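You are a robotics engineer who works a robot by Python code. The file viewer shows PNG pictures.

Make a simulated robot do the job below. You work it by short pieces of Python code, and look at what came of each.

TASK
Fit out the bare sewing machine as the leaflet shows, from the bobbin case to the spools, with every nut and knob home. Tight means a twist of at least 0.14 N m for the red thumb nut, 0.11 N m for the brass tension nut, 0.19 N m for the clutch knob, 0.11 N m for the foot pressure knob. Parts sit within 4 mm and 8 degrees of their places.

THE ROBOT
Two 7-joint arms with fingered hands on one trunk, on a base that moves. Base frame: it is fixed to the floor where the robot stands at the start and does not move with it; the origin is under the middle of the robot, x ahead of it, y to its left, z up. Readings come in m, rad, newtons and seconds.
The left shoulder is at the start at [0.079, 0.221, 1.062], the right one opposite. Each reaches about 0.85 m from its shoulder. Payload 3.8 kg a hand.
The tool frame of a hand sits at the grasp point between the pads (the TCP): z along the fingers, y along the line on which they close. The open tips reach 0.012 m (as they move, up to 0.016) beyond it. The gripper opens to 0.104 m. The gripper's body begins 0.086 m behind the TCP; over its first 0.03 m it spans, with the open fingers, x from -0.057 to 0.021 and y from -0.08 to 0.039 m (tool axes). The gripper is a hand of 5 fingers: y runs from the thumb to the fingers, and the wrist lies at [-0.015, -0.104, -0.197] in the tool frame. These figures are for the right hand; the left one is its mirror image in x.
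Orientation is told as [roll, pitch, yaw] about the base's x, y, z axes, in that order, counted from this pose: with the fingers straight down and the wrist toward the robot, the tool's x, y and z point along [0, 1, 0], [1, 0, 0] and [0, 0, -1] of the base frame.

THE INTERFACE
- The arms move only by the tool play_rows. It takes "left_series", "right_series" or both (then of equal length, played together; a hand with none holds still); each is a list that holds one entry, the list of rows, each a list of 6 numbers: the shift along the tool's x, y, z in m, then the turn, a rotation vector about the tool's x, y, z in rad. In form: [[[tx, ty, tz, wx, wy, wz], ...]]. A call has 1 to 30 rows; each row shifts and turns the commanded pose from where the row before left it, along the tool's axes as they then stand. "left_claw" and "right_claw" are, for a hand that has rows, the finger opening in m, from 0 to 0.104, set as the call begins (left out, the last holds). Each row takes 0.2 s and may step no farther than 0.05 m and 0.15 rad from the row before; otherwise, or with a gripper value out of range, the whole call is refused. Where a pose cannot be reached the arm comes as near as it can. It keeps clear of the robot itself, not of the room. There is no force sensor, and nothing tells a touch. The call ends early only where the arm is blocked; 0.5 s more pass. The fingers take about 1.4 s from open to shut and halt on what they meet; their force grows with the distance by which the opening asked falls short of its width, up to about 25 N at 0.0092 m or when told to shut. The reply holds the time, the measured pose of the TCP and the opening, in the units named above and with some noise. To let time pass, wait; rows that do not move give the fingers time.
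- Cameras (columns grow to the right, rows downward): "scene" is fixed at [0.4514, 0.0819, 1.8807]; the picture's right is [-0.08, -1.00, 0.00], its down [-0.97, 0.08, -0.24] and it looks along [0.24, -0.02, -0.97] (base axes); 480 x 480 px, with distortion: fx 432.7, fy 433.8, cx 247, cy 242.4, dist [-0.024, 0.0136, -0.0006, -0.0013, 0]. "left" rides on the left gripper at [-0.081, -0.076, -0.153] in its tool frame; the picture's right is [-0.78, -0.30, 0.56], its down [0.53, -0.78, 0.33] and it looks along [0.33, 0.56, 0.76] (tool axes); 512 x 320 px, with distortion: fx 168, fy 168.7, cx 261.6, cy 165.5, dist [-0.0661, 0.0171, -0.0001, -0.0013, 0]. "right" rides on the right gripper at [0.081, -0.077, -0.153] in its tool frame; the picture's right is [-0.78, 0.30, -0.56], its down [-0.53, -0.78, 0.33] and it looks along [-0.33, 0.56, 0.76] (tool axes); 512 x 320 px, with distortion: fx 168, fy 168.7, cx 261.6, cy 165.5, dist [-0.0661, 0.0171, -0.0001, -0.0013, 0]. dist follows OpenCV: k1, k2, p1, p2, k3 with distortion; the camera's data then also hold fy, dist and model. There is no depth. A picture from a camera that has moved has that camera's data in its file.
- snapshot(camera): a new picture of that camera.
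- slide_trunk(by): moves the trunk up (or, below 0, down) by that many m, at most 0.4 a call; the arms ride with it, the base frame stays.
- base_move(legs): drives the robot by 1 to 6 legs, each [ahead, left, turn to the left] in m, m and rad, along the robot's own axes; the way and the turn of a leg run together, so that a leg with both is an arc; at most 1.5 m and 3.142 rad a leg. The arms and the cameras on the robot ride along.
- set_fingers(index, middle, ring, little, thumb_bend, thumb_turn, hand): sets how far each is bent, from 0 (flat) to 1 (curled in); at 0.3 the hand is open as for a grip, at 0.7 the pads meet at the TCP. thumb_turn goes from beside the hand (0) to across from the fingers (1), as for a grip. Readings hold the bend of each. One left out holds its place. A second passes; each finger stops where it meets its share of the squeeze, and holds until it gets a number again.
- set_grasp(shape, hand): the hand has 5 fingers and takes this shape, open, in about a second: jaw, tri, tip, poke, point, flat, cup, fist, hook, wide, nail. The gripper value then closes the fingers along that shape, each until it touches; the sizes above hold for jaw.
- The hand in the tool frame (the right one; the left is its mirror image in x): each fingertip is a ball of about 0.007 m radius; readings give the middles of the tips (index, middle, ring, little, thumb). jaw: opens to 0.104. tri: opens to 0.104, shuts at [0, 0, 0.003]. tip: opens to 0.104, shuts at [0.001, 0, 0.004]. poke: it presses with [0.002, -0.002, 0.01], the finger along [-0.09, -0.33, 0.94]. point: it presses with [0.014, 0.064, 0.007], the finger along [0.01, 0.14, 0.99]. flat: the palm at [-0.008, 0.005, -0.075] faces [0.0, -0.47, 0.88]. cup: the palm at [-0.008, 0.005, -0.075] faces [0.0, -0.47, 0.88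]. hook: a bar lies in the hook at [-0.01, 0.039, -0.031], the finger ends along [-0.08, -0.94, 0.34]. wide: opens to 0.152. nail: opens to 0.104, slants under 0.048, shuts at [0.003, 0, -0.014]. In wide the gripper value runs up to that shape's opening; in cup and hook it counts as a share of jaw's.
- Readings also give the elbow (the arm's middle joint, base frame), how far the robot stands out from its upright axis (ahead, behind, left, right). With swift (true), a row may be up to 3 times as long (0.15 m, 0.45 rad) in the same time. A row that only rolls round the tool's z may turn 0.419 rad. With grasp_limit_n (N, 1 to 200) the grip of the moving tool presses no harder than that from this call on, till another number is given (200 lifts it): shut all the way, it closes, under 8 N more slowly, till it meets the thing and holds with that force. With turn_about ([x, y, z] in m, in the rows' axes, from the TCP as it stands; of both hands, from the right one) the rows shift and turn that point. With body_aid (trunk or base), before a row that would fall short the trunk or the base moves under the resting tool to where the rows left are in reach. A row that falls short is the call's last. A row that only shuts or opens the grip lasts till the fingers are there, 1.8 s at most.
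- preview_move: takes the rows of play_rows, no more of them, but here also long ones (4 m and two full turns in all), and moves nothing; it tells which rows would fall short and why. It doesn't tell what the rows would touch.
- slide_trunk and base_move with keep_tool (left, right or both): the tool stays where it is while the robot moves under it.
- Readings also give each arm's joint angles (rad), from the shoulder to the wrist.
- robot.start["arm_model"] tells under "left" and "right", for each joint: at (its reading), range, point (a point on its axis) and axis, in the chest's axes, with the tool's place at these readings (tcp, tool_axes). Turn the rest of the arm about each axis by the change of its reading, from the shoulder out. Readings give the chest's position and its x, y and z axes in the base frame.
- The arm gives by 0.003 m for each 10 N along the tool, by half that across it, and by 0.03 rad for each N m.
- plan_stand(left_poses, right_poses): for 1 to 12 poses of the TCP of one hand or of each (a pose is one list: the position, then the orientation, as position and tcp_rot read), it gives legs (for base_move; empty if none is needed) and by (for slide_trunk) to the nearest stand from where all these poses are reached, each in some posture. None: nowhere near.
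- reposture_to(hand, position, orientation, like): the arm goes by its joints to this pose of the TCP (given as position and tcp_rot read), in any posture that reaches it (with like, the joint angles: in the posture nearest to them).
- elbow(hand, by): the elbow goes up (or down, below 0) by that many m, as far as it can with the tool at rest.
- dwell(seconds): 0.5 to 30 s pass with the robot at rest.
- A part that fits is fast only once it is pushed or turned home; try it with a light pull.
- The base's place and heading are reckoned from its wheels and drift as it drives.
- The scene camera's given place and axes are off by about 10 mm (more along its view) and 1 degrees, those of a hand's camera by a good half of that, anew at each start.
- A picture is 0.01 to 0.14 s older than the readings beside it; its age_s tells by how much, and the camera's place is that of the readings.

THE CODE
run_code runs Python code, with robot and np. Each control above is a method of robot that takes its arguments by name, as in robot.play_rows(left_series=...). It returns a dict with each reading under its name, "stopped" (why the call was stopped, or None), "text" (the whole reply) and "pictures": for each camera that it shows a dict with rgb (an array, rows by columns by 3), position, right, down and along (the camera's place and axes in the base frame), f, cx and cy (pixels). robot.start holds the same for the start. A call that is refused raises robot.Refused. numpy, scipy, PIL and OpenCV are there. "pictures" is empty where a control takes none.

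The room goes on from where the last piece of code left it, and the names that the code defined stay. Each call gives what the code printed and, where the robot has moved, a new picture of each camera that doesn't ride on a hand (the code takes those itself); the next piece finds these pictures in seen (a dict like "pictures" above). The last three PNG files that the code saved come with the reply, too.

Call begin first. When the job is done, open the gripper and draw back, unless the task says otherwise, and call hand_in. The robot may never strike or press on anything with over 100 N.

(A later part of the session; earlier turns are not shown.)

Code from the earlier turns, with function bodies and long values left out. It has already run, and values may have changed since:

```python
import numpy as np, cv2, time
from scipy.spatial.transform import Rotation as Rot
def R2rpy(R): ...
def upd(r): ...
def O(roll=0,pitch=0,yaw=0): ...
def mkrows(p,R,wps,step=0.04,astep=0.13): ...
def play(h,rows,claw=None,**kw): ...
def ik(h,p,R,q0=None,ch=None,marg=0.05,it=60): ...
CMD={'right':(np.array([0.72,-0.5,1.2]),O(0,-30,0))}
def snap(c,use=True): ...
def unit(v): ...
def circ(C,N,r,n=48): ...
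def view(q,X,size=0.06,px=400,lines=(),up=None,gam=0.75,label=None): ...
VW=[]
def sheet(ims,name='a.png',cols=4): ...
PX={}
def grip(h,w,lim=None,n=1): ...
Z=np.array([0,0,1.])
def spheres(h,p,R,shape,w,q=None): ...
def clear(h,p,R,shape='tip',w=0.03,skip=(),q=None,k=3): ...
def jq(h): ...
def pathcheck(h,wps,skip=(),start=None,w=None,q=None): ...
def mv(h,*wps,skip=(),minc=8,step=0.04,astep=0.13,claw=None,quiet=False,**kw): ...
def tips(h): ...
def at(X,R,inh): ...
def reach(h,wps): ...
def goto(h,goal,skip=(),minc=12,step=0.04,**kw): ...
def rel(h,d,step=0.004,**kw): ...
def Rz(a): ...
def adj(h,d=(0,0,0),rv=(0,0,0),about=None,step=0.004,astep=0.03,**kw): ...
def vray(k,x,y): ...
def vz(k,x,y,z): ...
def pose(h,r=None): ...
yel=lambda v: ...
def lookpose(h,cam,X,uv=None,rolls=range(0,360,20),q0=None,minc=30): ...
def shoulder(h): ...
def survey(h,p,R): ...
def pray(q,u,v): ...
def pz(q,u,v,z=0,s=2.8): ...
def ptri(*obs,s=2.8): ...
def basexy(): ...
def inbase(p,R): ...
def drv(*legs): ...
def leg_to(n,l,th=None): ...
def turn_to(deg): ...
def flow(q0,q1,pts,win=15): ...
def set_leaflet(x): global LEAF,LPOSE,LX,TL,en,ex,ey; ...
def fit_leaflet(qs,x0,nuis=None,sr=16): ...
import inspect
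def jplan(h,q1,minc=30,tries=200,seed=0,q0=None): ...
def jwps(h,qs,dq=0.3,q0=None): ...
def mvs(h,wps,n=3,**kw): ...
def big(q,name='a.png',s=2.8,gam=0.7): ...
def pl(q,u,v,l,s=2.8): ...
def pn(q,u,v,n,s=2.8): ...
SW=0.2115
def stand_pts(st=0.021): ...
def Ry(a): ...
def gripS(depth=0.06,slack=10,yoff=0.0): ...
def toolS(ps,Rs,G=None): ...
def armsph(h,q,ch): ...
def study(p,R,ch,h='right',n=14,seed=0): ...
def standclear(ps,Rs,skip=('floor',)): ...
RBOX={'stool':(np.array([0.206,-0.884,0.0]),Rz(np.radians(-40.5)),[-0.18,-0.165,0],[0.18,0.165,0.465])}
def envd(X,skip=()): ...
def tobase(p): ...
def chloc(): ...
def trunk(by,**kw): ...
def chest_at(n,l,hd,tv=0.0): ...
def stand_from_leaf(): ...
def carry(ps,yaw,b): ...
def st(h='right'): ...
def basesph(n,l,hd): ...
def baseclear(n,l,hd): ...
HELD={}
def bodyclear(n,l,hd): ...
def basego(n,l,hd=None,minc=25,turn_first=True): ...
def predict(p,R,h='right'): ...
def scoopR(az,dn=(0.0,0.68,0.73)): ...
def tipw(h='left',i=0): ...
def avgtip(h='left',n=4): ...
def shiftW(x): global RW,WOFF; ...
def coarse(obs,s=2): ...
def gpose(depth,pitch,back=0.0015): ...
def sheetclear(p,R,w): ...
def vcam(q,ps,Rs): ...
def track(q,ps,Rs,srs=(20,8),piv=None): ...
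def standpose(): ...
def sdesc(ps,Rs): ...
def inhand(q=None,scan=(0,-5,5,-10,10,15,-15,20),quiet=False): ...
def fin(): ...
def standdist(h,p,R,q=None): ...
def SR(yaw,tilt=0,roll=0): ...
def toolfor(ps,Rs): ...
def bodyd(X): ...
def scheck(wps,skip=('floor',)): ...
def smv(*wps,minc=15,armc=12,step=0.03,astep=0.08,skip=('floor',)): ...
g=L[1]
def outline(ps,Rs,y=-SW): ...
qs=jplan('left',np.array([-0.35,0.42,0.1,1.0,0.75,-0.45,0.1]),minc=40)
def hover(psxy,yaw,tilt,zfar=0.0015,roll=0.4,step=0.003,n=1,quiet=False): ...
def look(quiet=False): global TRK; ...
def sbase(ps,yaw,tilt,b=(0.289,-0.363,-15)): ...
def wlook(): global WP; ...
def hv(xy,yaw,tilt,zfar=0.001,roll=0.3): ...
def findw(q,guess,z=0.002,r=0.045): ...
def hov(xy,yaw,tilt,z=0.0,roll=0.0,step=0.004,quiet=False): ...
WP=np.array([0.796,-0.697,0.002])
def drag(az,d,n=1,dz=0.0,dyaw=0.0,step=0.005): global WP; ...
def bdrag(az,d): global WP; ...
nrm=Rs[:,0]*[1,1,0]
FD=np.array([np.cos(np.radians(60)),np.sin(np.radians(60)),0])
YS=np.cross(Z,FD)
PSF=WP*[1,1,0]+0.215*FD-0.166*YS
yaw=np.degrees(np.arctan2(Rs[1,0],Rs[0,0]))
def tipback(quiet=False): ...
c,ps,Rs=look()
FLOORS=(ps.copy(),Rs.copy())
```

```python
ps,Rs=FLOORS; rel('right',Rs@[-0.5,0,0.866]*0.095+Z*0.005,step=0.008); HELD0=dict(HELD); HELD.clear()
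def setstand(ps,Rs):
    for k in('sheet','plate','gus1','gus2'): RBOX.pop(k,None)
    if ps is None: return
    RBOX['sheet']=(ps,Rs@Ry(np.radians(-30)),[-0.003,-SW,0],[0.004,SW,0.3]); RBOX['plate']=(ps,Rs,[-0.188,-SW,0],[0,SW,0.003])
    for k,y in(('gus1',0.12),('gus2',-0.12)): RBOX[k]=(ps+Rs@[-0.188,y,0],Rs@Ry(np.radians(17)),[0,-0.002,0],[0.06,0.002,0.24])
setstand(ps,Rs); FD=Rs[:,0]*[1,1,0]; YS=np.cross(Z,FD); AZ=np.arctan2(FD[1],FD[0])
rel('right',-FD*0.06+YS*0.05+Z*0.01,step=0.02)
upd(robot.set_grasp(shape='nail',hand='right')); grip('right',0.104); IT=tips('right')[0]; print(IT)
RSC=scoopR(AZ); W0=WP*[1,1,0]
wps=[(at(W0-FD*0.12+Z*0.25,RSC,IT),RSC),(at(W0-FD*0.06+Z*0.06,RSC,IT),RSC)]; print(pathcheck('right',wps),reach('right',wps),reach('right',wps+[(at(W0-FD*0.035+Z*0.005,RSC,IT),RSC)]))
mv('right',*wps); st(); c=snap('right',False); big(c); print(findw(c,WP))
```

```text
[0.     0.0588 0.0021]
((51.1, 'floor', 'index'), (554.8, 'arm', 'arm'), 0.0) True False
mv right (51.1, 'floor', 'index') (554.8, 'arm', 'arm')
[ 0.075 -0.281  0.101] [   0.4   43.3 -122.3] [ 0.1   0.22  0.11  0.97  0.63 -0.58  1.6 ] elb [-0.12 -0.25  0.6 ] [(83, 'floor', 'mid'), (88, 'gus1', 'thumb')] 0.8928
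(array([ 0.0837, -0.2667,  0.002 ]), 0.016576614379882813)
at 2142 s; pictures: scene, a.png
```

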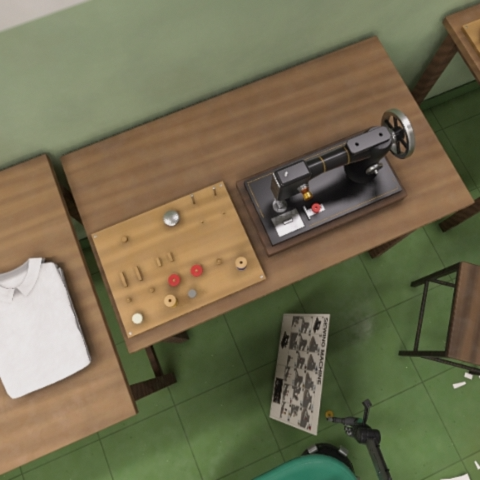

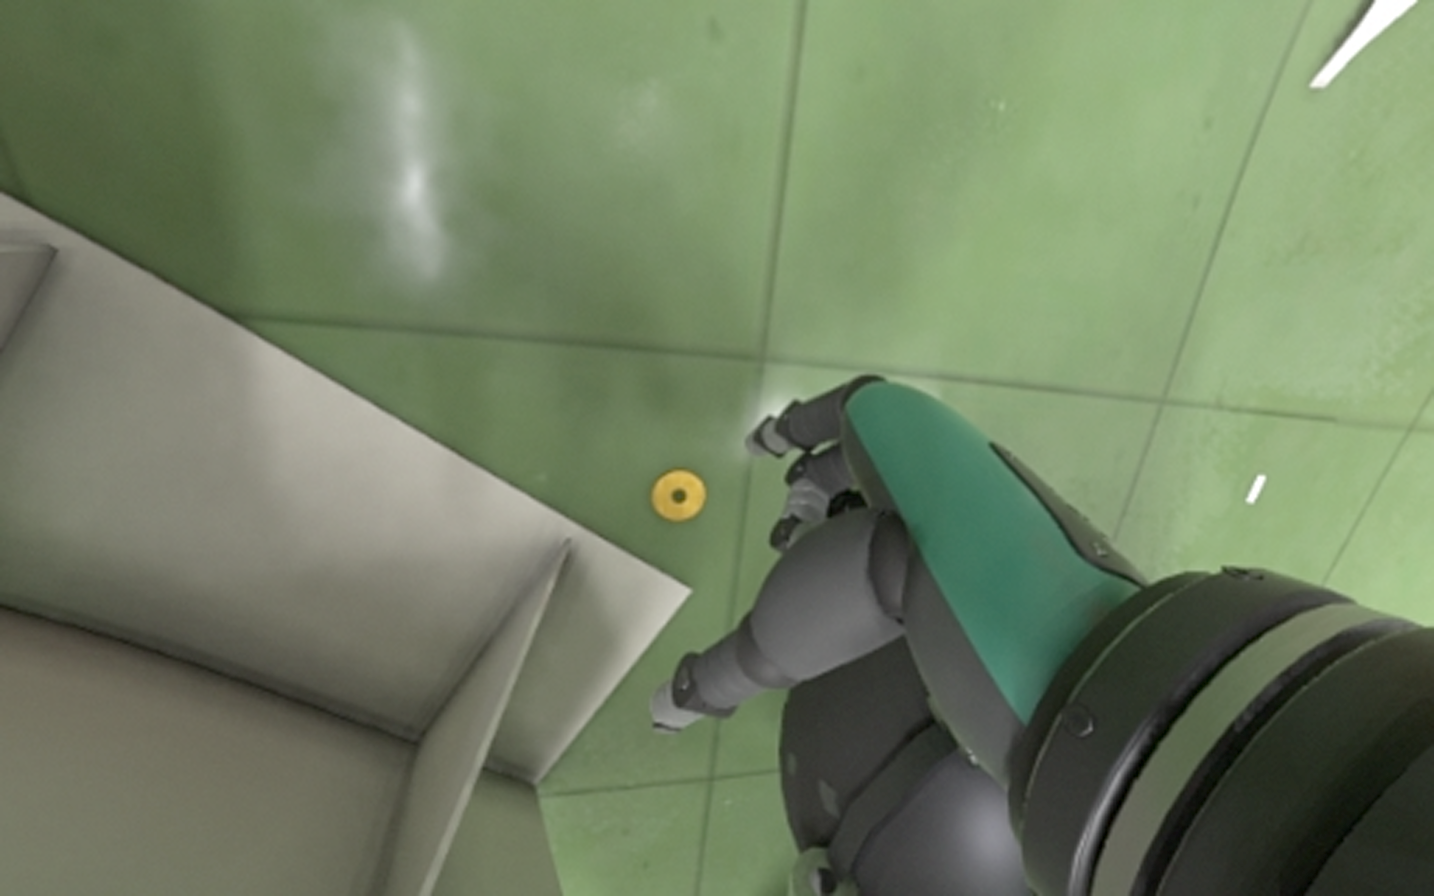

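```python
WP=findw(c,WP)[0]; W0=WP*[1,1,0]
E1=pz(c,691,591,0.002); E2=pz(c,300,363,0.002); print(Rs.T@(E1-ps),Rs.T@(E2-ps),Rs.T@(pz(c,568,541,0.003)-ps),Rs.T@(WP-ps),tobase(shoulder('right')))
for dn in [(0,0.6,0.8),(0,0.68,0.73),(0,0.75,0.66),(0,0.82,0.57),(-0.12,0.68,0.72),(0.12,0.68,0.72),(0.2,0.68,0.7)]:
    Rr=scoopR(AZ,dn); out=[]
    for s in(-0.03,0.02):
        zs=[z for z in(0.011,0.009,0.007,0.005,0.003) if reach('right',[(at(W0+FD*s+Z*0.03,Rr,IT),Rr),(at(W0+FD*s+Z*z,Rr,IT),Rr)])]; out.append(min(zs) if zs else None)
    print(dn,out)
```

```text
[-0.1838  0.218   0.0021] [-0.1878 -0.0264  0.0021] [-0.1745  0.1335  0.0031] [-0.2339  0.1721  0.0021] [ 0.1495 -0.222   0.8728]
(0, 0.6, 0.8) [0.003, 0.003]
(0, 0.68, 0.73) [0.007, 0.003]
(0, 0.75, 0.66) [None, 0.007]
(0, 0.82, 0.57) [None, None]
(-0.12, 0.68, 0.72) [0.005, 0.003]
(0.12, 0.68, 0.72) [None, 0.011]
(0.2, 0.68, 0.7) [None, None]
at 2142 s; pictures: scene
```

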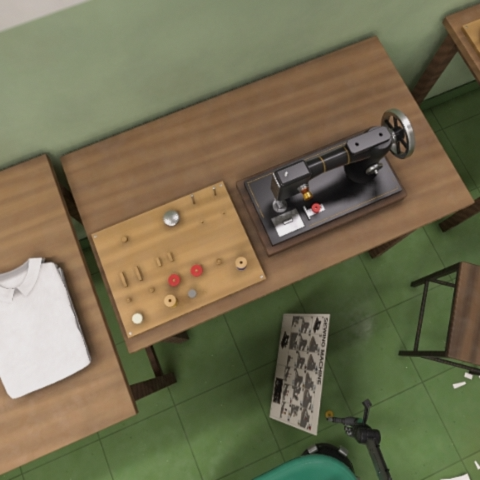

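```python
E0=ps+Rs@[-0.1845,0,0]; E0[2]=0
def syz(P): d=np.array(P)-E0; return np.array([d@FD,d@YS,P[2]])
def tipto(s,y,z,R=None,step=0.002):
    R=CMD['right'][1] if R is None else R; p1=at(E0+FD*s+YS*y+Z*z,R,IT); p,Rr=CMD['right']; r=play('right',mkrows(p,Rr,[(p1,R)],step,0.03)); CMD['right']=(p1,R); return r
def flook(show=False,z=0.002):
    global WP
    q=snap('right',False); f=findw(q,WP,z); t=q['vp']+q['vR']@tips('right')[0]
    if f is not None: WP=f[0]
    print('tip',(syz(t)*1e3).round(1),'dtip',((tips('right')[0]-IT)*1e3).round(1),'washer',None if f is None else ((syz(WP)[:2]*1e3).round(1),round(f[1]*1e3,1)),'q4 %.2f'%jq('right')[3]); return q
s0,y0,_=syz(WP); print(s0,y0)
tipto(s0-0.03,y0,0.02,step=0.012); flook()
for z in(0.012,0.0105,0.0095,0.0087): tipto(s0-0.03,y0,z); c=flook()
```

```text
-0.04944275158109098 0.17205797117656418
tip [-78.9 170.7  20.6] dtip [ 0.1 -1.5 -0.4] washer (array([-49.1, 170.2]), 16.3) q4 0.58
tip [-79.  171.1  13.4] dtip [ 0.1 -1.5 -0.4] washer (array([-48.8, 171. ]), 16.5) q4 0.44
tip [-78.7 171.1  11.5] dtip [ 0.1 -1.5 -0.4] washer (array([-49.6, 171.7]), 16.7) q4 0.40
tip [-79.2 170.6  10.5] dtip [ 0.1 -1.5 -0.4] washer (array([-49.2, 170.8]), 16.6) q4 0.35
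tip [-79.2 170.6  10.2] dtip [ 0.1 -1.5 -0.4] washer (array([-49.4, 169.9]), 15.9) q4 0.34
at 2146 s; pictures: scene
```

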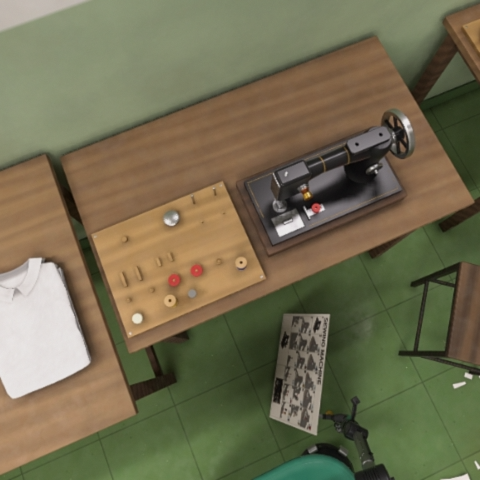

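```python
IT=tips('right')[0]; y0=0.171
tipto(-0.0745,y0,0.010); flook()
for z in(0.009,0.0083,0.0077): tipto(-0.0745,y0,z); c=flook()
def zoom(q,X=None,size=0.08,px=700): return view(q,WP if X is None else X,size,px,gam=0.8)
sheet([zoom(c)],'a.png',1)
```

```text
tip [-74.8 170.3   9.8] dtip [0. 0. 0.] washer (array([-48.8, 171.1]), 16.6) q4 0.33
tip [-75.  170.2   9.3] dtip [0. 0. 0.] washer (array([-48.7, 171. ]), 16.6) q4 0.29
tip [-75.4 169.9   8.7] dtip [0. 0. 0.] washer (array([-49. , 170.4]), 16.6) q4 0.22
tip [-71.4 168.9  10.3] dtip [ 1.1 -4.5  1.6] washer (array([-49.7, 170.9]), 16.6) q4 0.23
at 2150 s; pictures: scene, a.png
```

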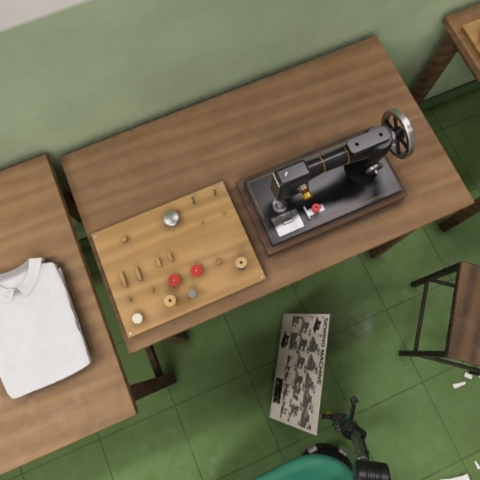

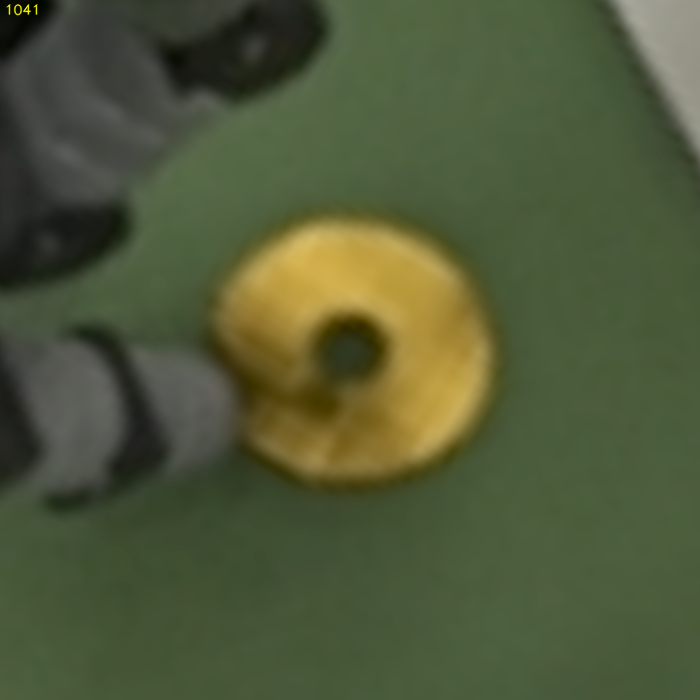

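```python
def fz(z,s=None,y=None,step=0.002):
    "servo the measured tip to (s,y,z)"
    q=snap('right',False); t=syz(q['vp']+q['vR']@tips('right')[0]); d=np.array([0 if s is None else s-t[0],0 if y is None else y-t[1],z-t[2]])
    return rel('right',FD*d[0]+YS*d[1]+Z*d[2],step=step)
for s in(-0.067,-0.061,-0.055,-0.049):
    fz(0.009,s,syz(WP)[1]); WP=WP+FD*0.004; c=flook()
sheet([zoom(c)],'a.png',1)
```

```text
tip [-69.5 172.7   8.6] dtip [ 0.2 -1.7  0.4] washer (array([-48.3, 170.8]), 16.2) q4 0.17
tip [-68.7 171.6   7.7] dtip [-1.  -0.6  0.9] washer (array([-49.3, 170.6]), 16.4) q4 0.26
tip [-67.3 173.    8.4] dtip [-2.2  4.7 -1.5] washer (array([-48.3, 171. ]), 16.1) q4 0.37
STOPPED: stopped in row 4 (right hand): the arm was blocked; the commanded pose is now the measured one
tip [-50.4 159.9  13.3] dtip [  9.9 -16.7   4.3] washer (array([-39.8, 169.8]), 16.5) q4 0.33
at 2156 s; pictures: scene, a.png
```

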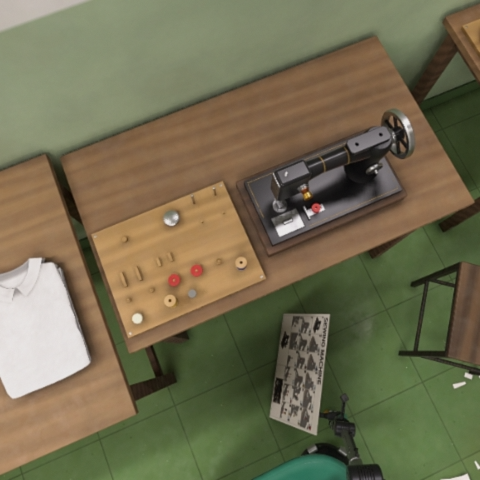

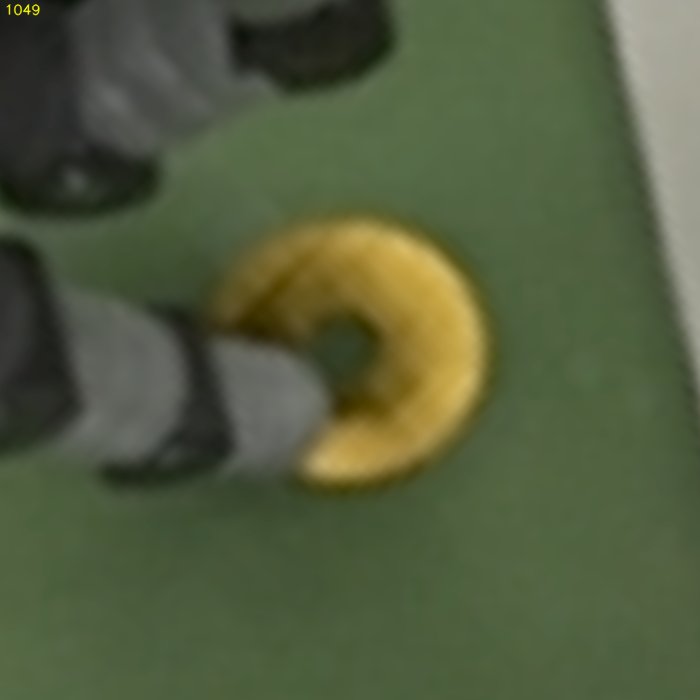

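```python
CMD['right']=pose('right'); rel('right',-FD*0.004+Z*0.012,step=0.003); rel('right',-FD*0.03+Z*0.06,step=0.01); c=flook()
grip('right',0.104); IT=tips('right')[0]; print(IT)
Rq=O(0,0,0)
X=inbase((0.42,-0.02,0.52),np.eye(3))[0]
for yaw in (0,20):
  Rq=O(0,0,yaw); pq=at(X,Rq,IT); q1,e=ik('right',pq,Rq,np.array([0.7,0.3,-0.5,1.8,0.3,-1.4,0.5])); print(q1.round(2),e,clear('right',pq,Rq,'tip',0.104,q=q1))
  L=lookpose('left',X+Rq[:,0]*0.075,X,uv=(420,120),minc=30,q0=np.array([0.5,0.4,0,1.8,0.8,-0.8,0.2]))
  Y,b,M=spheres('right',pq,Rq,'tip',0.104,q1)
  for p,R,q in L[:6]:
    Xs,a_,N=spheres('left',p,R,'tip',0.004,q); print(p.round(3),np.degrees(R2rpy(R)).round(0),q.round(2),round((np.linalg.norm(Xs[:,None]-Y[None],axis=2)-a_[:,None]-b[None]).min()*1e3))
```

```text
tip [-97.9 169.8  78.7] dtip [ 0.4 -1.6  2.3] washer (array([-41.3, 168.9]), 16.5) q4 1.14
[0.0001 0.058  0.0018]
[ 0.3   0.35 -1.01  2.46 -0.57 -1.67  0.88] 2.4242025915129745e-05 [(290.7, 'side', 'index'), (296.2, 'sideleg', 'index'), (313.7, 'sheet', 'thumb')]
[ 0.214 -0.03   0.38 ] [-75.  23. -23.] [ 0.27  0.09 -0.32  1.54  1.23 -1.01  0.09] 50
[ 0.168 -0.03   0.398] [-85.  42. -28.] [ 0.19  0.07 -0.29  1.64  1.13 -1.2   0.44] 50
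[ 0.263 -0.03   0.379] [-67.   5. -21.] [ 0.38  0.15 -0.39  1.45  1.44 -0.83 -0.28] 50
[ 0.13 -0.03  0.43] [-102.   58.  -42.] [ 0.1   0.02 -0.24  1.75  1.07 -1.42  0.77] 50
[ 0.31  -0.03   0.396] [-60. -14. -21.] [ 0.46  0.17 -0.43  1.39  1.67 -0.73 -0.72] 51
[ 0.106 -0.03   0.473] [-142.   69.  -77.] [ 0.04 -0.06 -0.19  1.85  1.06 -1.66  1.09] 10
[ 0.18  0.34 -0.78  2.46 -0.32 -1.43  0.44] 0.026709013620721925 [(292.2, 'sheet', 'thumb'), (296.3, 'sideleg', 'index'), (296.7, 'side', 'index')]
[ 0.212 -0.044  0.386] [-79.  32.  -4.] [ 0.06 -0.   -0.29  1.67  1.11 -0.78  0.34] 50
[ 0.258 -0.027  0.378] [-70.  13.  -1.] [ 0.16  0.09 -0.35  1.6   1.29 -0.57 -0.02] 50
[ 0.172 -0.059  0.411] [-91.  49. -13.] [-0.03 -0.1  -0.23  1.76  1.01 -1.02  0.63] 50
[ 0.142 -0.07   0.449] [-116.   64.  -34.] [-0.11 -0.16 -0.22  1.86  0.98 -1.23  0.93] 32
[ 0.304 -0.011  0.386] [-63.  -5.  -1.] [ 0.28  0.22 -0.47  1.56  1.68 -0.36 -0.52] 50
[0.374 0.015 0.449] [-45. -42.  -8.] [ 0.8   0.63 -1.16  1.56  0.99  0.46  0.16] 53
at 2160 s; pictures: scene
```

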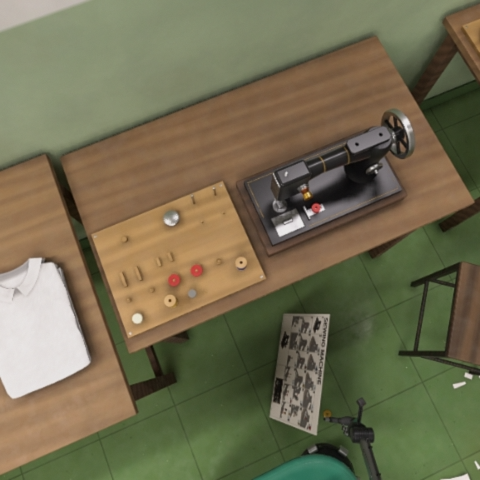

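```python
X=inbase((0.52,-0.06,0.6),np.eye(3))[0]; Rq=O(0,0,0); pq=at(X,Rq,IT)
mv('right',(CMD['right'][0]+[0,-0.03,0.3],RSC),((0.2,-0.25,0.5),O(0,20,-60)),(pq,Rq),minc=25); st()
L=lookpose('left',X+Rq[:,0]*0.065,X,uv=(420,120),minc=30,q0=np.array([0.3,0.1,-0.3,1.5,1.2,-1.0,0.1])); g=L[0]; print(g)
q1,e=ik('left',g[0]+[0,0.12,0],g[1],g[2]); qs=jplan('left',q1,minc=35); wps=jwps('left',qs,dq=0.15); mvs('left',wps,minc=30,quiet=True); mv('left',g[:2]); st('left')
```

```text
Traceback (most recent call last):
  File "code437", line 2, in <module>
    mv('right',(CMD['right'][0]+[0,-0.03,0.3],RSC),((0.2,-0.25,0.5),O(0,20,-60)),(pq,Rq),minc=25); st()
    ~~^^^^^^^^^^^^^^^^^^^^^^^^^^^^^^^^^^^^^^^^^^^^^^^^^^^^^^^^^^^^^^^^^^^^^^^^^^^^^^^^^^^^^^^^^^^
  File "code37", line 28, in mv
    if not t.startswith('every row'): raise RuntimeError(t[:600])
                                      ^^^^^^^^^^^^^^^^^^^^^^^^^^^
RuntimeError: right hand would fall short: row 13, 14, 16, 17, 18, 19 (row 13: joint 4 at its end (1 is at the shoulder); short by 0.007 m and 0.052 rad; the last pose is in reach with the trunk moved by 0.05 m; with body_aid the robot looks for a place from which the rows are in reach)
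right fingertips at the last pose, as now bent (base frame): [[0.327, 0.055, 0.614], [0.27, 0.026, 0.661], [0.272, 0.01, 0.668], [0.273, -0.001, 0.675], [0.215, 0.02, 0.611]]
at 2160 s; pictures: scene
```

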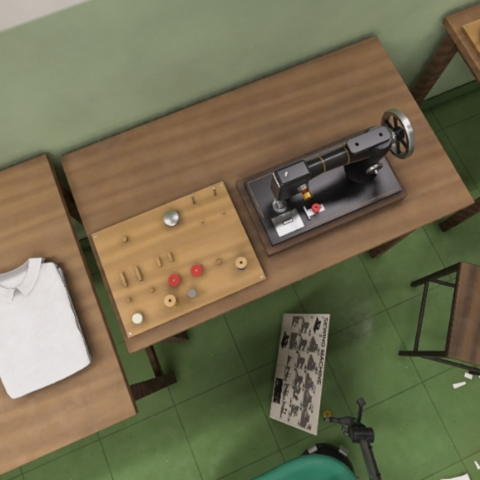

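```python
X=inbase((0.58,-0.06,0.52),np.eye(3))[0]; pq=at(X,Rq,IT)
mv('right',(CMD['right'][0]+[0.03,-0.03,0.25],RSC),((0.26,-0.25,0.45),O(0,15,-60)),(pq,Rq),minc=25); st()
L=lookpose('left',X+Rq[:,0]*0.065,X,uv=(420,120),minc=30,q0=np.array([0.5,0.1,-0.3,1.3,1.2,-1.0,0.1])); g=L[0]; print(g)
q1,e=ik('left',g[0]+[0,0.12,0],g[1],g[2]); qs=jplan('left',q1,minc=35); wps=jwps('left',qs,dq=0.15); mvs('left',wps,minc=30,quiet=True); mv('left',g[:2]); st('left')
```

```text
OFF [-0.0129 -0.0108  0.0148] [ 0.03   -0.026   0.0031]
time_s: 2165.7
left_position: [-0.293, 0.38, 0.2034]
left_tcp_rot: [-0.115, 0.335, 0.884]
left_grip_width: 0.0046
left_shape: tip
left_bend: [0.68, 0.93, 0.95, 0.96, 0.69, 1.0]
left_fingertips: [[-0.0012, 0.0092, 0.004], [0.0084, -0.0038, -0.047], [0.0259, -0.0073, -0.0551], [0.0358, -0.0081, -0.062
mv right (35.2, 'sheet', 'thumb') (519.9, 'cam', 'arm')
[ 0.33  -0.03   0.537] [ 1.7 -1.5  0.2] [ 0.78  0.55 -0.81  2.28  0.05 -1.58  0.96] elb [ 0.06 -0.32  0.63] [(209, 'apron', 'little'), (216, 'table', 'little')] 0.8935
(array([ 0.328 , -0.0796,  0.3978]), array([[-0.54  ,  0.6598, -0.5226],
       [ 0.3929, -0.3515, -0.8498],
       [-0.7444, -0.6641, -0.0694]]), array([ 0.7629, -0.0591, -0.346 ,  1.0287,  1.2029, -1.1553,  0.4364]))
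mv left (62.8, 'sideleg', 'wrist') (40.0, 'cam', 'index')
[ 0.328 -0.081  0.398] [-84.5  41.4 -28. ] [ 0.82  0.06 -0.57  1.03  1.41 -1.04  0.47] elb [0.08 0.26 0.6 ] [(106, 'sideleg', 'wrist'), (167, 'apron', 'cam')] 0.8936
at 2173 s; pictures: scene
```

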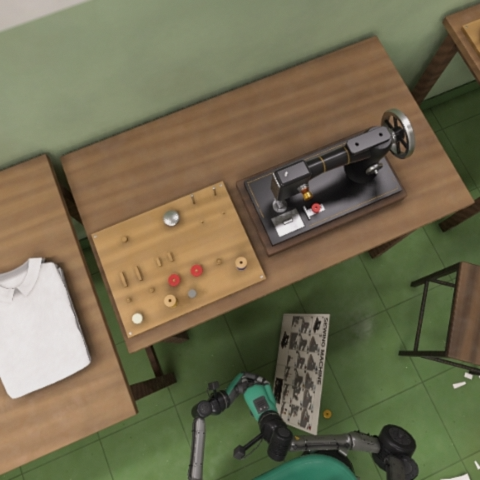

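```python
CMD['right']=pose('right'); ims=[]; NR={}
for w in (0.104,0.085,0.075,0.068,0.06,0.045):
    grip('right',w); p,R=pose('right'); T=tipw('right'); NR[w]=tips('right')[0]
    tgt=T+R[:,0]*0.06; q=snap('left',False); rel('left',tgt-q['position'],step=0.01); q=snap('left',False)
    ims.append(view(q,T,0.06,500,[circ(T,R[:,0],0.007)] if False else [T],up=-R[:,2],gam=0.6,label='w %.3f'%w)); print(w,(NR[w]*1e3).round(1),np.linalg.norm(NR[w]-[-0.015,-0.104,-0.197]).round(4))
sheet(ims,'a.png',3)
```

```text
0.104 [ 0.1 58.   1.8] 0.2569
0.085 [ 0.  40.   5.1] 0.2486
0.075 [-0.1 36.7  5.2] 0.2468
0.068 [ 1.4 28.   2.1] 0.2394
0.06 [ 0.8 37.3 -4.8] 0.2391
0.045 [  0.8  29.9 -13.6] 0.2276
at 2184 s; pictures: scene, a.png
```

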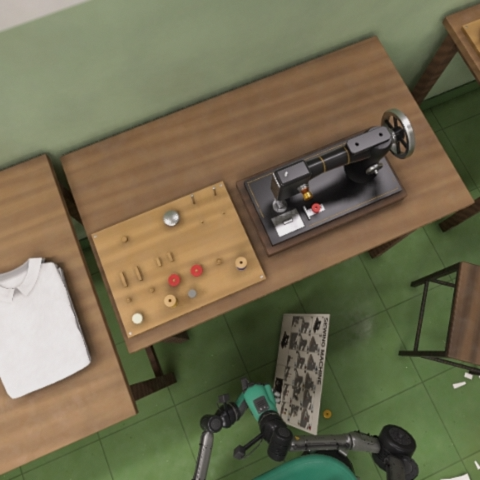

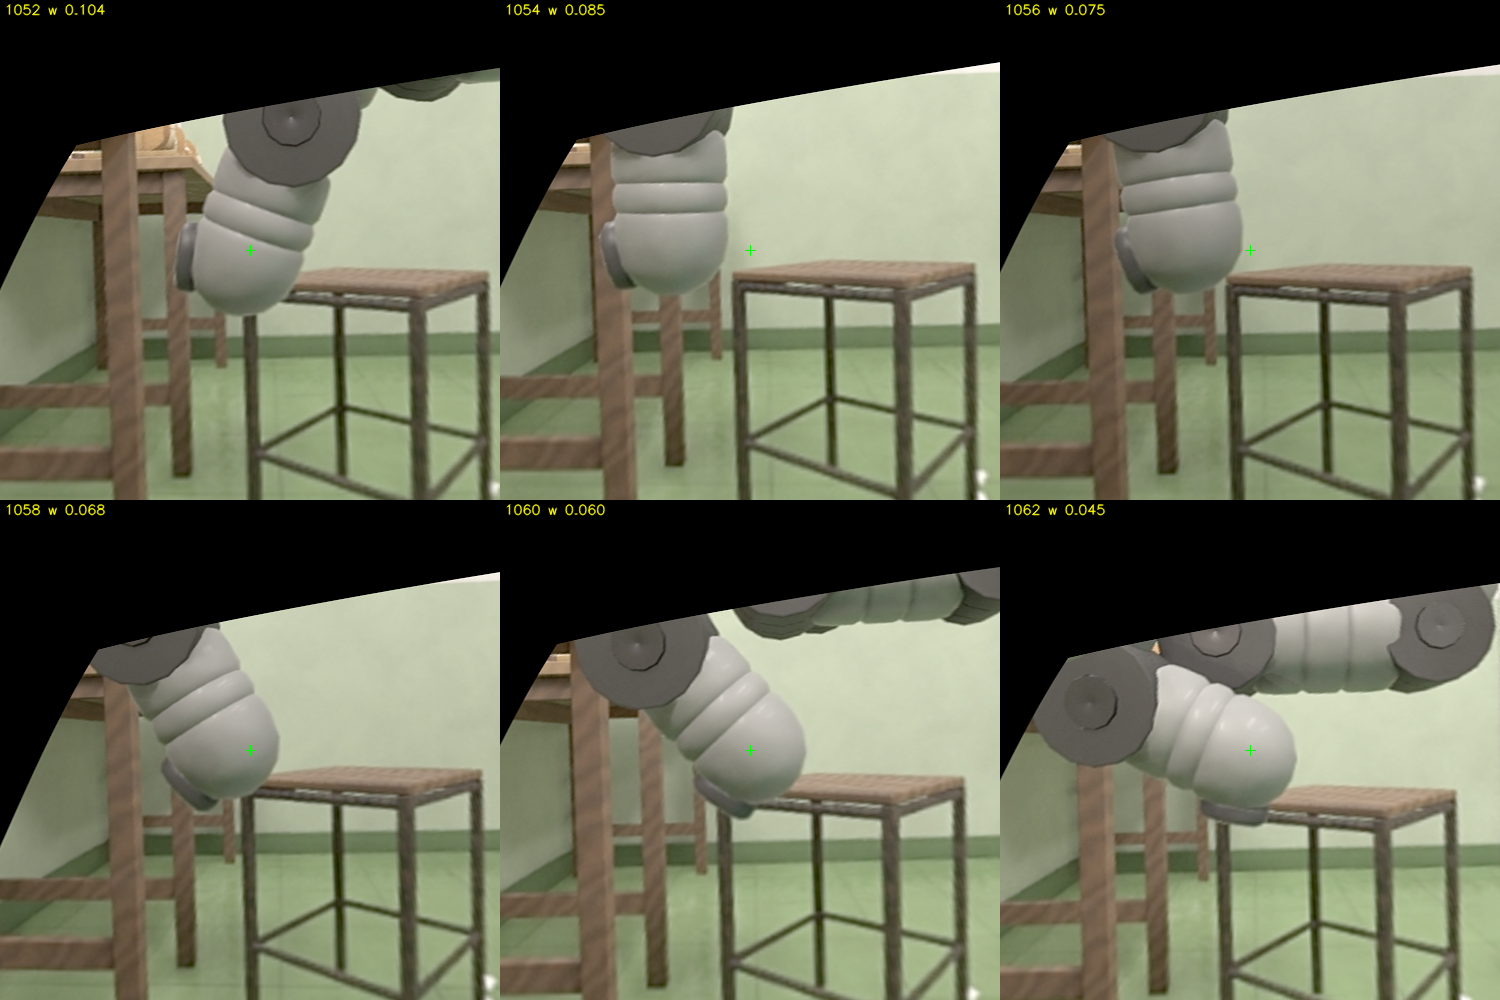

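```python
rel('left',(-0.03,0.12,0.0),step=0.03); upd(robot.set_grasp(shape='tri',hand='right')); grip('right',0.022); CMD['right']=pose('right')
mv('right',(inbase((0.52,-0.27,0.55),O(0,0,0))),quiet=True)
basego(-0.25,0.1,0); trunk(0.15)
for h,g,ql in [('left',inbase((0.53,0.20,1.1),O(0,-45,-25)),[0.7,1.1,0.07,2.36,1.06,-0.93,0.45]),('right',inbase((0.55,-0.24,1.08),O(0,-35,0)),[0.85,0.52,0.22,2.3,0.76,-1.49,0.18])]:
    q1,e=ik(h,*g,np.array(ql),marg=0.1); qs=jplan(h,q1,minc=40); wps=jwps(h,qs,dq=0.15); wps[-1]=g; mvs(h,wps,minc=30,quiet=True); st(h)
```

```text
base clr (76, 'plate')
None [-0.251  0.099  0.003]
trunk (np.float64(0.0423), np.float64(1.0725), np.float64(14.02)) [-0.152, 0.305] stands [0.577, 0.339, 0.338, 0.522]
OFF [-0.0048  0.0026  0.0004] [-0.0015 -0.0066  0.0038]
time_s: 2200.7
left_position: [0.1772, 0.3616, 1.1004]
left_tcp_rot: [0.002, -0.792, -0.13]
left_grip_width: 0.0046
left_shape: tip
left_bend: [0.68, 0.93, 0.95, 0.96, 0.69, 1.0]
left_fingertips: [[-0.0012, 0.0092, 0.004], [0.0084, -0.0038, -0.047], [0.0259, -0.0073, -0.0551], [0.0358, -0.0081, -0.0
[0.274 0.303 1.1  ] [  0.1 -45.4 -24.7] [ 0.68  0.87  0.15  2.38  1.   -1.11  0.31] elb [-0.07  0.55  0.91] [(283, 'side', 'thumb'), (402, 'sideleg', 'thumb')] 1.073
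OFF [-0.0013 -0.0001  0.004 ] [-0.0025 -0.0028  0.0028]
time_s: 2203.0
left_position: [0.1771, 0.3618, 1.1004]
left_tcp_rot: [0.001, -0.793, -0.128]
left_grip_width: 0.0046
left_shape: tip
left_bend: [0.68, 0.93, 0.95, 0.96, 0.69, 1.0]
left_fingertips: [[-0.0012, 0.0092, 0.004], [0.0084, -0.0038, -0.047], [0.0259, -0.0073, -0.0551], [0.0358, -0.0081, -0.
[ 0.298 -0.139  1.082] [  0.1 -35.    0.3] [ 0.96  0.85 -0.15  2.34  0.6  -1.53  0.64] elb [-0.02 -0.34  0.94] [(406, 'table', 'mid'), (416, 'board', 'mid')] 1.0731
at 2204 s; pictures: scene
```

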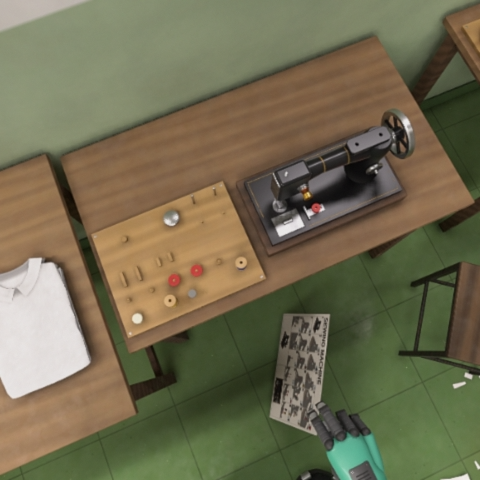

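```python
basego(-0.2,0.30,0); basego(0.15,0.295,-10,turn_first=False)
mv('right',((0.76,-0.07,1.0),O(0,-15,-10)),quiet=True); st(); st('left')
c=snap('right',False); big(c); print({k:np.round(v,4).tolist() for k,v in PX.items()})
```

```text
base clr (149, 'sheet')
None [-0.196  0.302 -0.002]
base clr (13, 'side:left')
Traceback (most recent call last):
  File "code441", line 1, in <module>
    basego(-0.2,0.30,0); basego(0.15,0.295,-10,turn_first=False)
                         ~~~~~~^^^^^^^^^^^^^^^^^^^^^^^^^^^^^^^^^
  File "code367", line 16, in basego
    c=min(bodyclear(*s) for s in S); print('base clr',c); assert c[0]>=minc
                                                                 ^^^^^^^^^^
AssertionError
at 2206 s; pictures: scene
```

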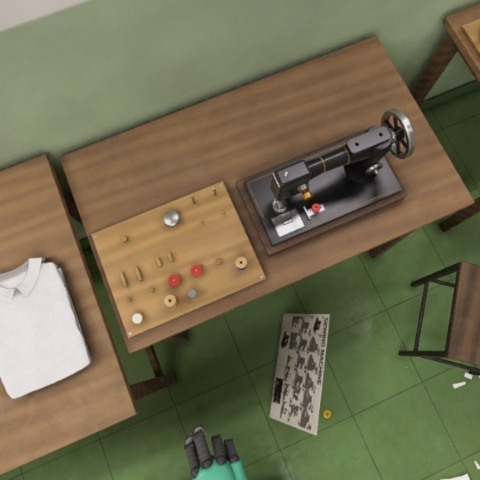

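```python
upd(robot.elbow(hand='left',by=0.06)); st('left')
basego(0.15,0.295,-10,turn_first=False)
mv('right',((0.76,-0.07,1.0),O(0,-15,-10)),quiet=True); st(); st('left')
c=snap('right',False); big(c); print({k:np.round(v,4).tolist() for k,v in PX.items()})
```

```text
[0.325 0.5   1.1  ] [  0.  -45.2 -24.7] [ 0.61  1.11  0.14  2.38  1.06 -0.92  0.45] elb [-0.05  0.78  0.96] [(265, 'side', 'thumb'), (436, 'sideleg', 'thumb')] 1.073
base clr (64, 'side:left')
None [ 0.148  0.291 -0.   ]
None [ 0.149  0.29  -0.179]
[ 0.758 -0.07   1.   ] [ -0.2 -14.9 -10. ] [ 1.23  0.65 -0.43  1.73  0.62 -1.52  0.44] elb [ 0.37 -0.14  0.95] [(161, 'head', 'little'), (177, 'hstud', 'little')] 1.0728
[0.699 0.4   1.099] [  0.1 -45.4 -34.7] [ 0.61  1.11  0.14  2.38  1.06 -0.92  0.45] elb [0.38 0.74 0.96] [(63, 'side', 'arm'), (366, 'sideleg', 'arm')] 1.0728
{'case': [0.7355, -0.0988, 0.7829], 'bobbin': [0.6339, -0.0921, 0.7831], 'plate': [0.7432, 0.1262, 0.7923], 'guide': [0.8027, -0.0939, 0.7863], 'rednut': [0.7864, -0.0182, 0.792], 'disc1': [0.6884, 0.091, 0.7854], 'disc2': [0.689, 0.1532, 0.7839], 'spring': [0.7184, -0.1504, 0.7864], 'brassnut': [0.7689, 0.0652, 0.7846], 'wheel': [0.8523, 0.0868, 0.7993], 'washer': [0.6863, -0.0924, 0.7864], 'clutch': [0.8413, -0.0241, 0.7888], 'cream': [0.6355, 0.149, 0.7859], 'foot': [0.6358, -0.0003, 0.799], 'pin1': [0.86, -0.0948, 0.8234], 'pin2': [0.8597, -0.1561, 0.8231], 'felt1': [0.6875, -0.0319, 0.7861], 'felt2': [0.6879, 0.0297, 0.7869], 'blue': [0.6545, -0.1417, 0.8139], 'yellow': [0.6389, 0.0545, 0.8149], 'screw': [0.6068, -0.1766, 0.7739]}
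at 2213 s; pictures: scene, a.png
```

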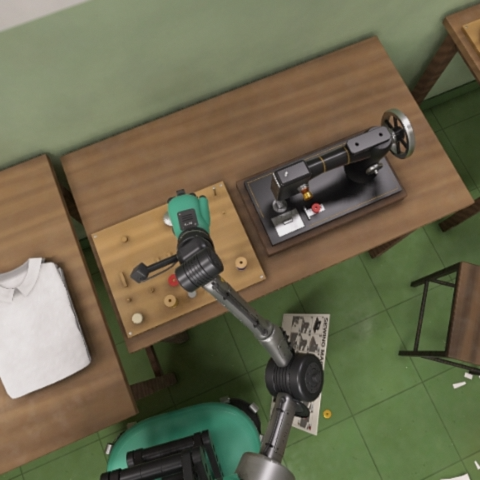

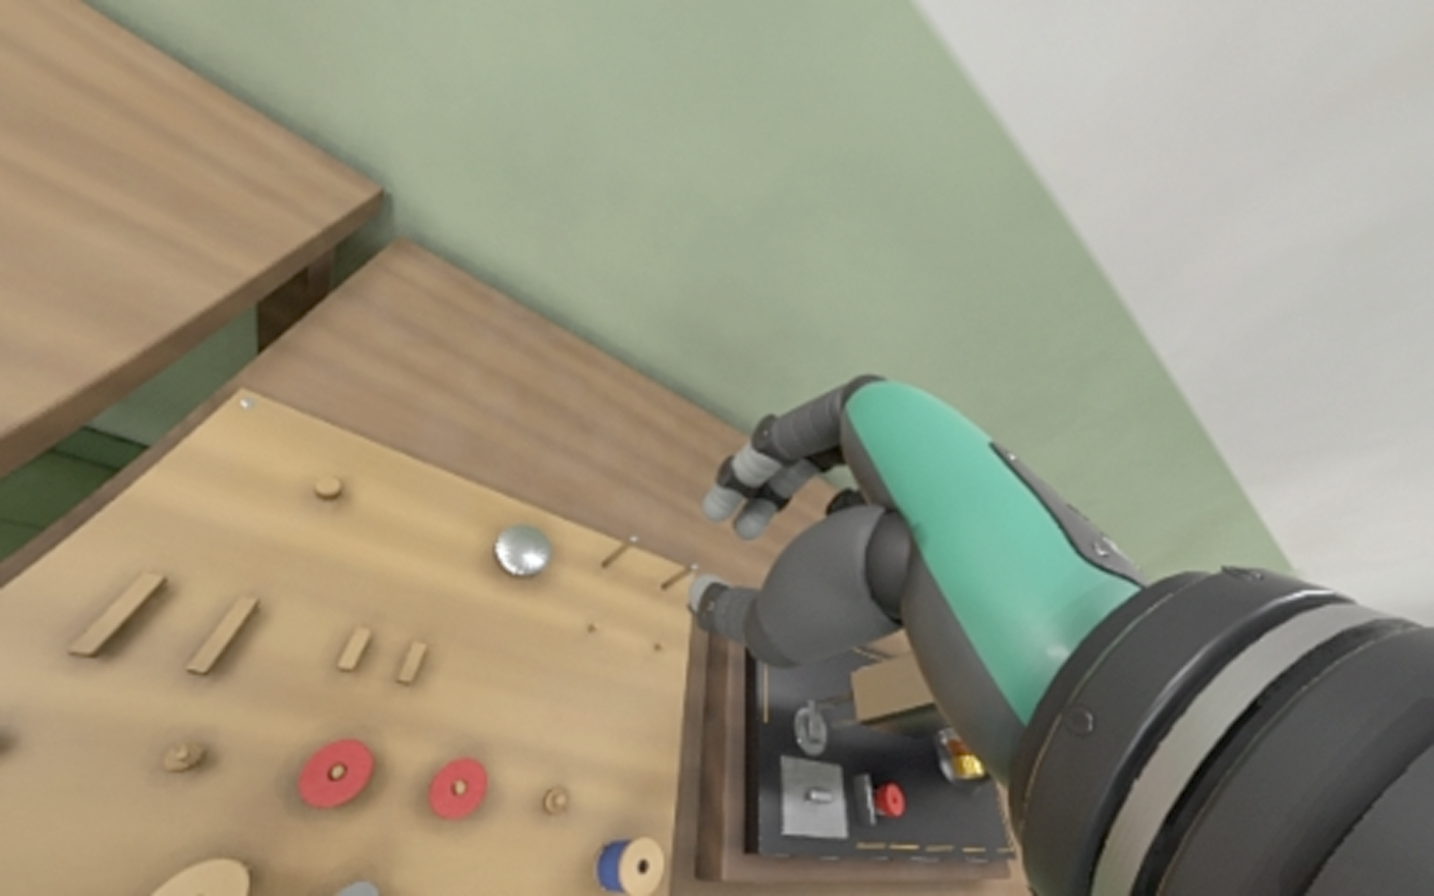

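```python
x=coarse([(c,PX['pin1'],634,539),(c,PX['pin2'],694,568),(c,PX['felt1'],459,788),(c,PX['felt2'],338,772),(c,PX['blue'],642,866)],s=2.8)
def shiftall(x):
    global FLOORS,E0,WP,FD,YS,AZ
    shiftW(x); c0=np.array([0.75,-0.25,0]); Rd=Rz(x[2]); f=lambda P:c0+Rd@(P-c0)+np.r_[x[:2],0]
    FLOORS=(f(FLOORS[0]),Rd@FLOORS[1]); E0=f(E0); WP=f(WP); FD=Rd@FD; YS=Rd@YS; AZ+=x[2]
    if 'sheet' in RBOX: setstand(*FLOORS)
shiftall(x); print(basexy())
RPIN=O(0,0,-10); P1=np.array(PX['pin1'])
mv('right',(P1+[0,0,0.05],RPIN),quiet=True); st()
L=lookpose('left',(0.74,0.15,0.93),P1,uv=(380,150),minc=30); print([(p.round(3),np.degrees(R2rpy(R)).round(0),q.round(2)) for p,R,q in L[:3]])
c=snap('right',False); sheet([view(c,P1,0.08,700,[P1,np.array([P1,P1-Z*0.049])],gam=0.8)],'a.png',1)
```

```text
coarse [ 1.8 10.9 20.9] [-0.9  1.2 -0.2 -0.4  0.4 -0.4 -0.  -0.3  0.2  0.3]
(np.float64(0.13975788358054594), np.float64(0.28801314088367624), np.float64(-0.15834273267394094))
[ 0.86  -0.095  0.874] [-0.2  0.3 -9.9] [ 1.46  0.35 -0.57  0.82  0.59 -1.25  0.16] elb [ 0.44 -0.07  0.99] [(38, 'pin1', 'index'), (50, 'pin2', 'ring')] 1.0728
[(array([0.902, 0.084, 0.858]), array([-16., -43., -34.]), array([ 1.53,  0.15, -1.5 ,  0.81,  1.29,  0.01,  0.26])), (array([0.908, 0.07 , 0.896]), array([ 10., -48., -60.]), array([ 1.75,  0.09, -1.93,  0.73,  1.23,  0.25,  0.43])), (array([0.902, 0.051, 0.932]), array([ 37., -45., -87.]), array([ 1.84,  0.04, -2.05,  0.71,  1.15,  0.37,  0.34]))]
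at 2215 s; pictures: scene, a.png
```

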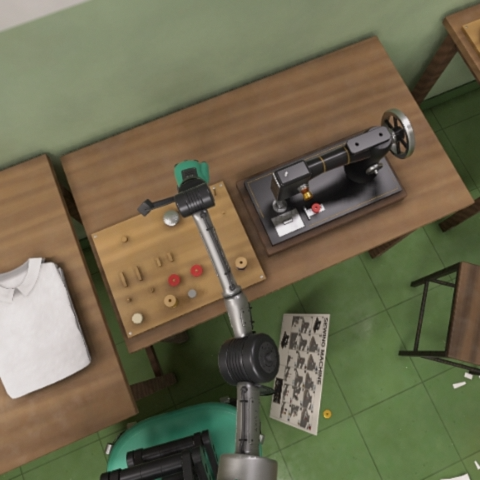

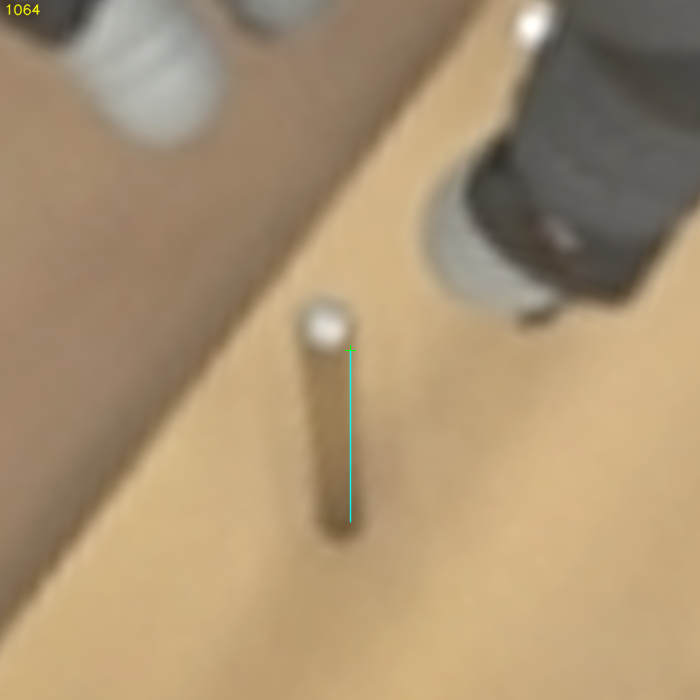

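```python
goto('left',L[0][:2]); st('left')
a=snap('left',False); c=snap('right',False); VW.clear()
sheet([view(q,P1-Z*0.02,0.08,700,[P1,np.array([P1,P1-Z*0.049])],gam=0.8) for q in(a,c)],'a.png',2); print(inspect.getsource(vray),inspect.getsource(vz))
```

```text
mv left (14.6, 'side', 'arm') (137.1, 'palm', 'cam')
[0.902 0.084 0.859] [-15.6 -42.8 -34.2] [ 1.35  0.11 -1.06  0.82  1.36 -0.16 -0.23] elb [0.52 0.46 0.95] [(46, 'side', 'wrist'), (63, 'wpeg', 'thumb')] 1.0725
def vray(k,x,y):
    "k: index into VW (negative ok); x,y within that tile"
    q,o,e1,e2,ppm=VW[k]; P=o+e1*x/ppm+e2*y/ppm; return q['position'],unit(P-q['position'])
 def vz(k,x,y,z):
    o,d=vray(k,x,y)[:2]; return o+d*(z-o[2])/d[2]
at 2220 s; pictures: scene, a.png
```

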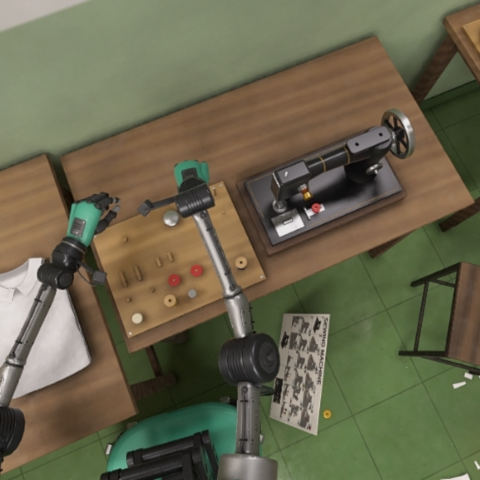

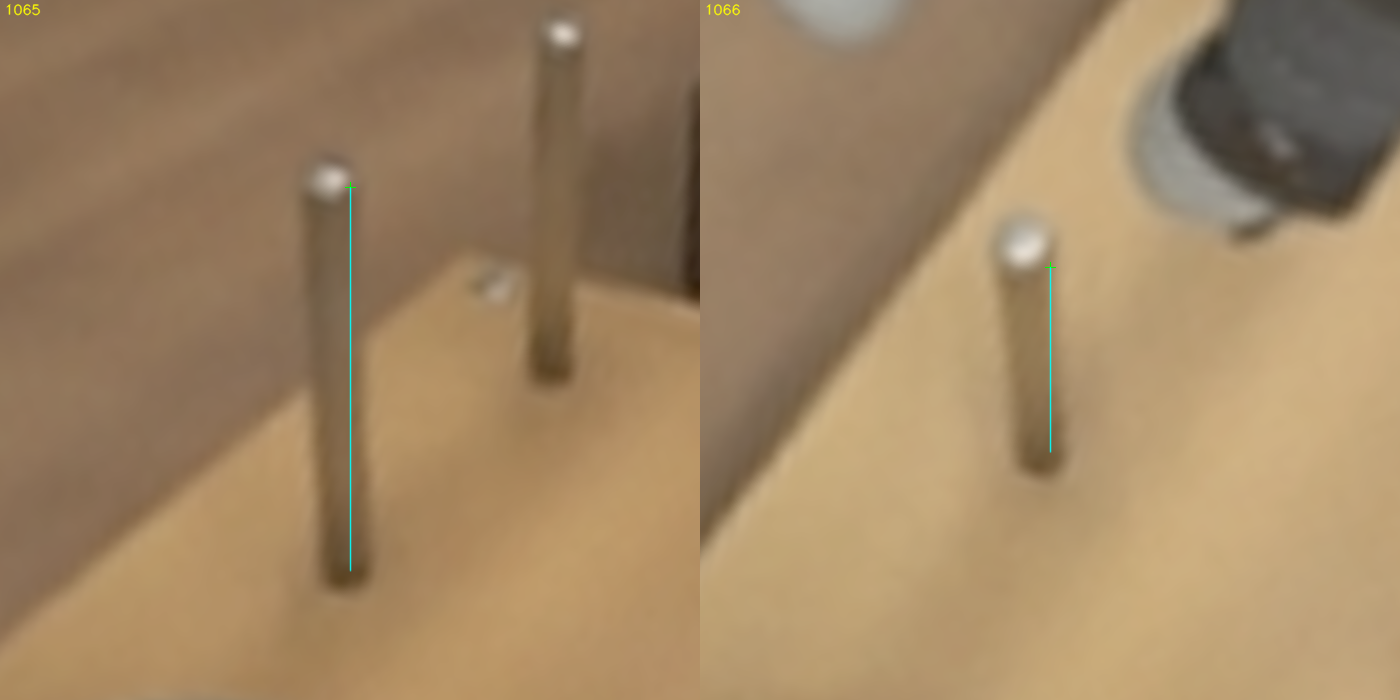

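```python
def vtri(*obs):
    A=np.zeros((3,3)); b=np.zeros(3); L=[vray(*o) for o in obs]
    for o,d in L: M=np.eye(3)-np.outer(d,d); A+=M; b+=M@o
    X=np.linalg.solve(A,b); return X,[round(float(np.linalg.norm(np.cross(X-o,d)))*1e3,2) for o,d in L]
PT,e1=vtri((0,329,182),(1,324,248)); PB,e2=vtri((0,345,574),(1,339,456)); print(PT,e1,PB,e2,vz(1,324,248,0.8234),vz(1,339,456,0.774))
G=PT+unit(PB-PT)*0.009
mv('right',(at(G+Z*0.02,RPIN,np.array([0,0.003,0.0036])),RPIN),skip=('pin1',),quiet=True,step=0.01)
mv('right',(at(G,RPIN,np.array([0,0.003,0.0036])),RPIN),skip=('pin1',),quiet=True,step=0.005)
a=snap('left',False); c=snap('right',False); VW.clear(); p,R=pose('right'); T=p+tips('right')@R.T; print(tips('right')[[0,1,4]]*1e3)
sheet([view(q,G,0.06,700,[PT,T[0],T[1],T[4]],gam=0.8) for q in(a,c)],'a.png',2)
```

```text
[ 0.8633 -0.0954  0.8232] [0.33, 0.33] [ 0.8605 -0.0937  0.7744] [0.36, 0.36] [ 0.8635 -0.0952  0.8234] [ 0.8609 -0.0937  0.774 ]
[[  9.   18.1   5. ]
 [ -8.8  17.9   3.6]
 [  0.3 -19.4   3.2]]
at 2222 s; pictures: scene, a.png
```

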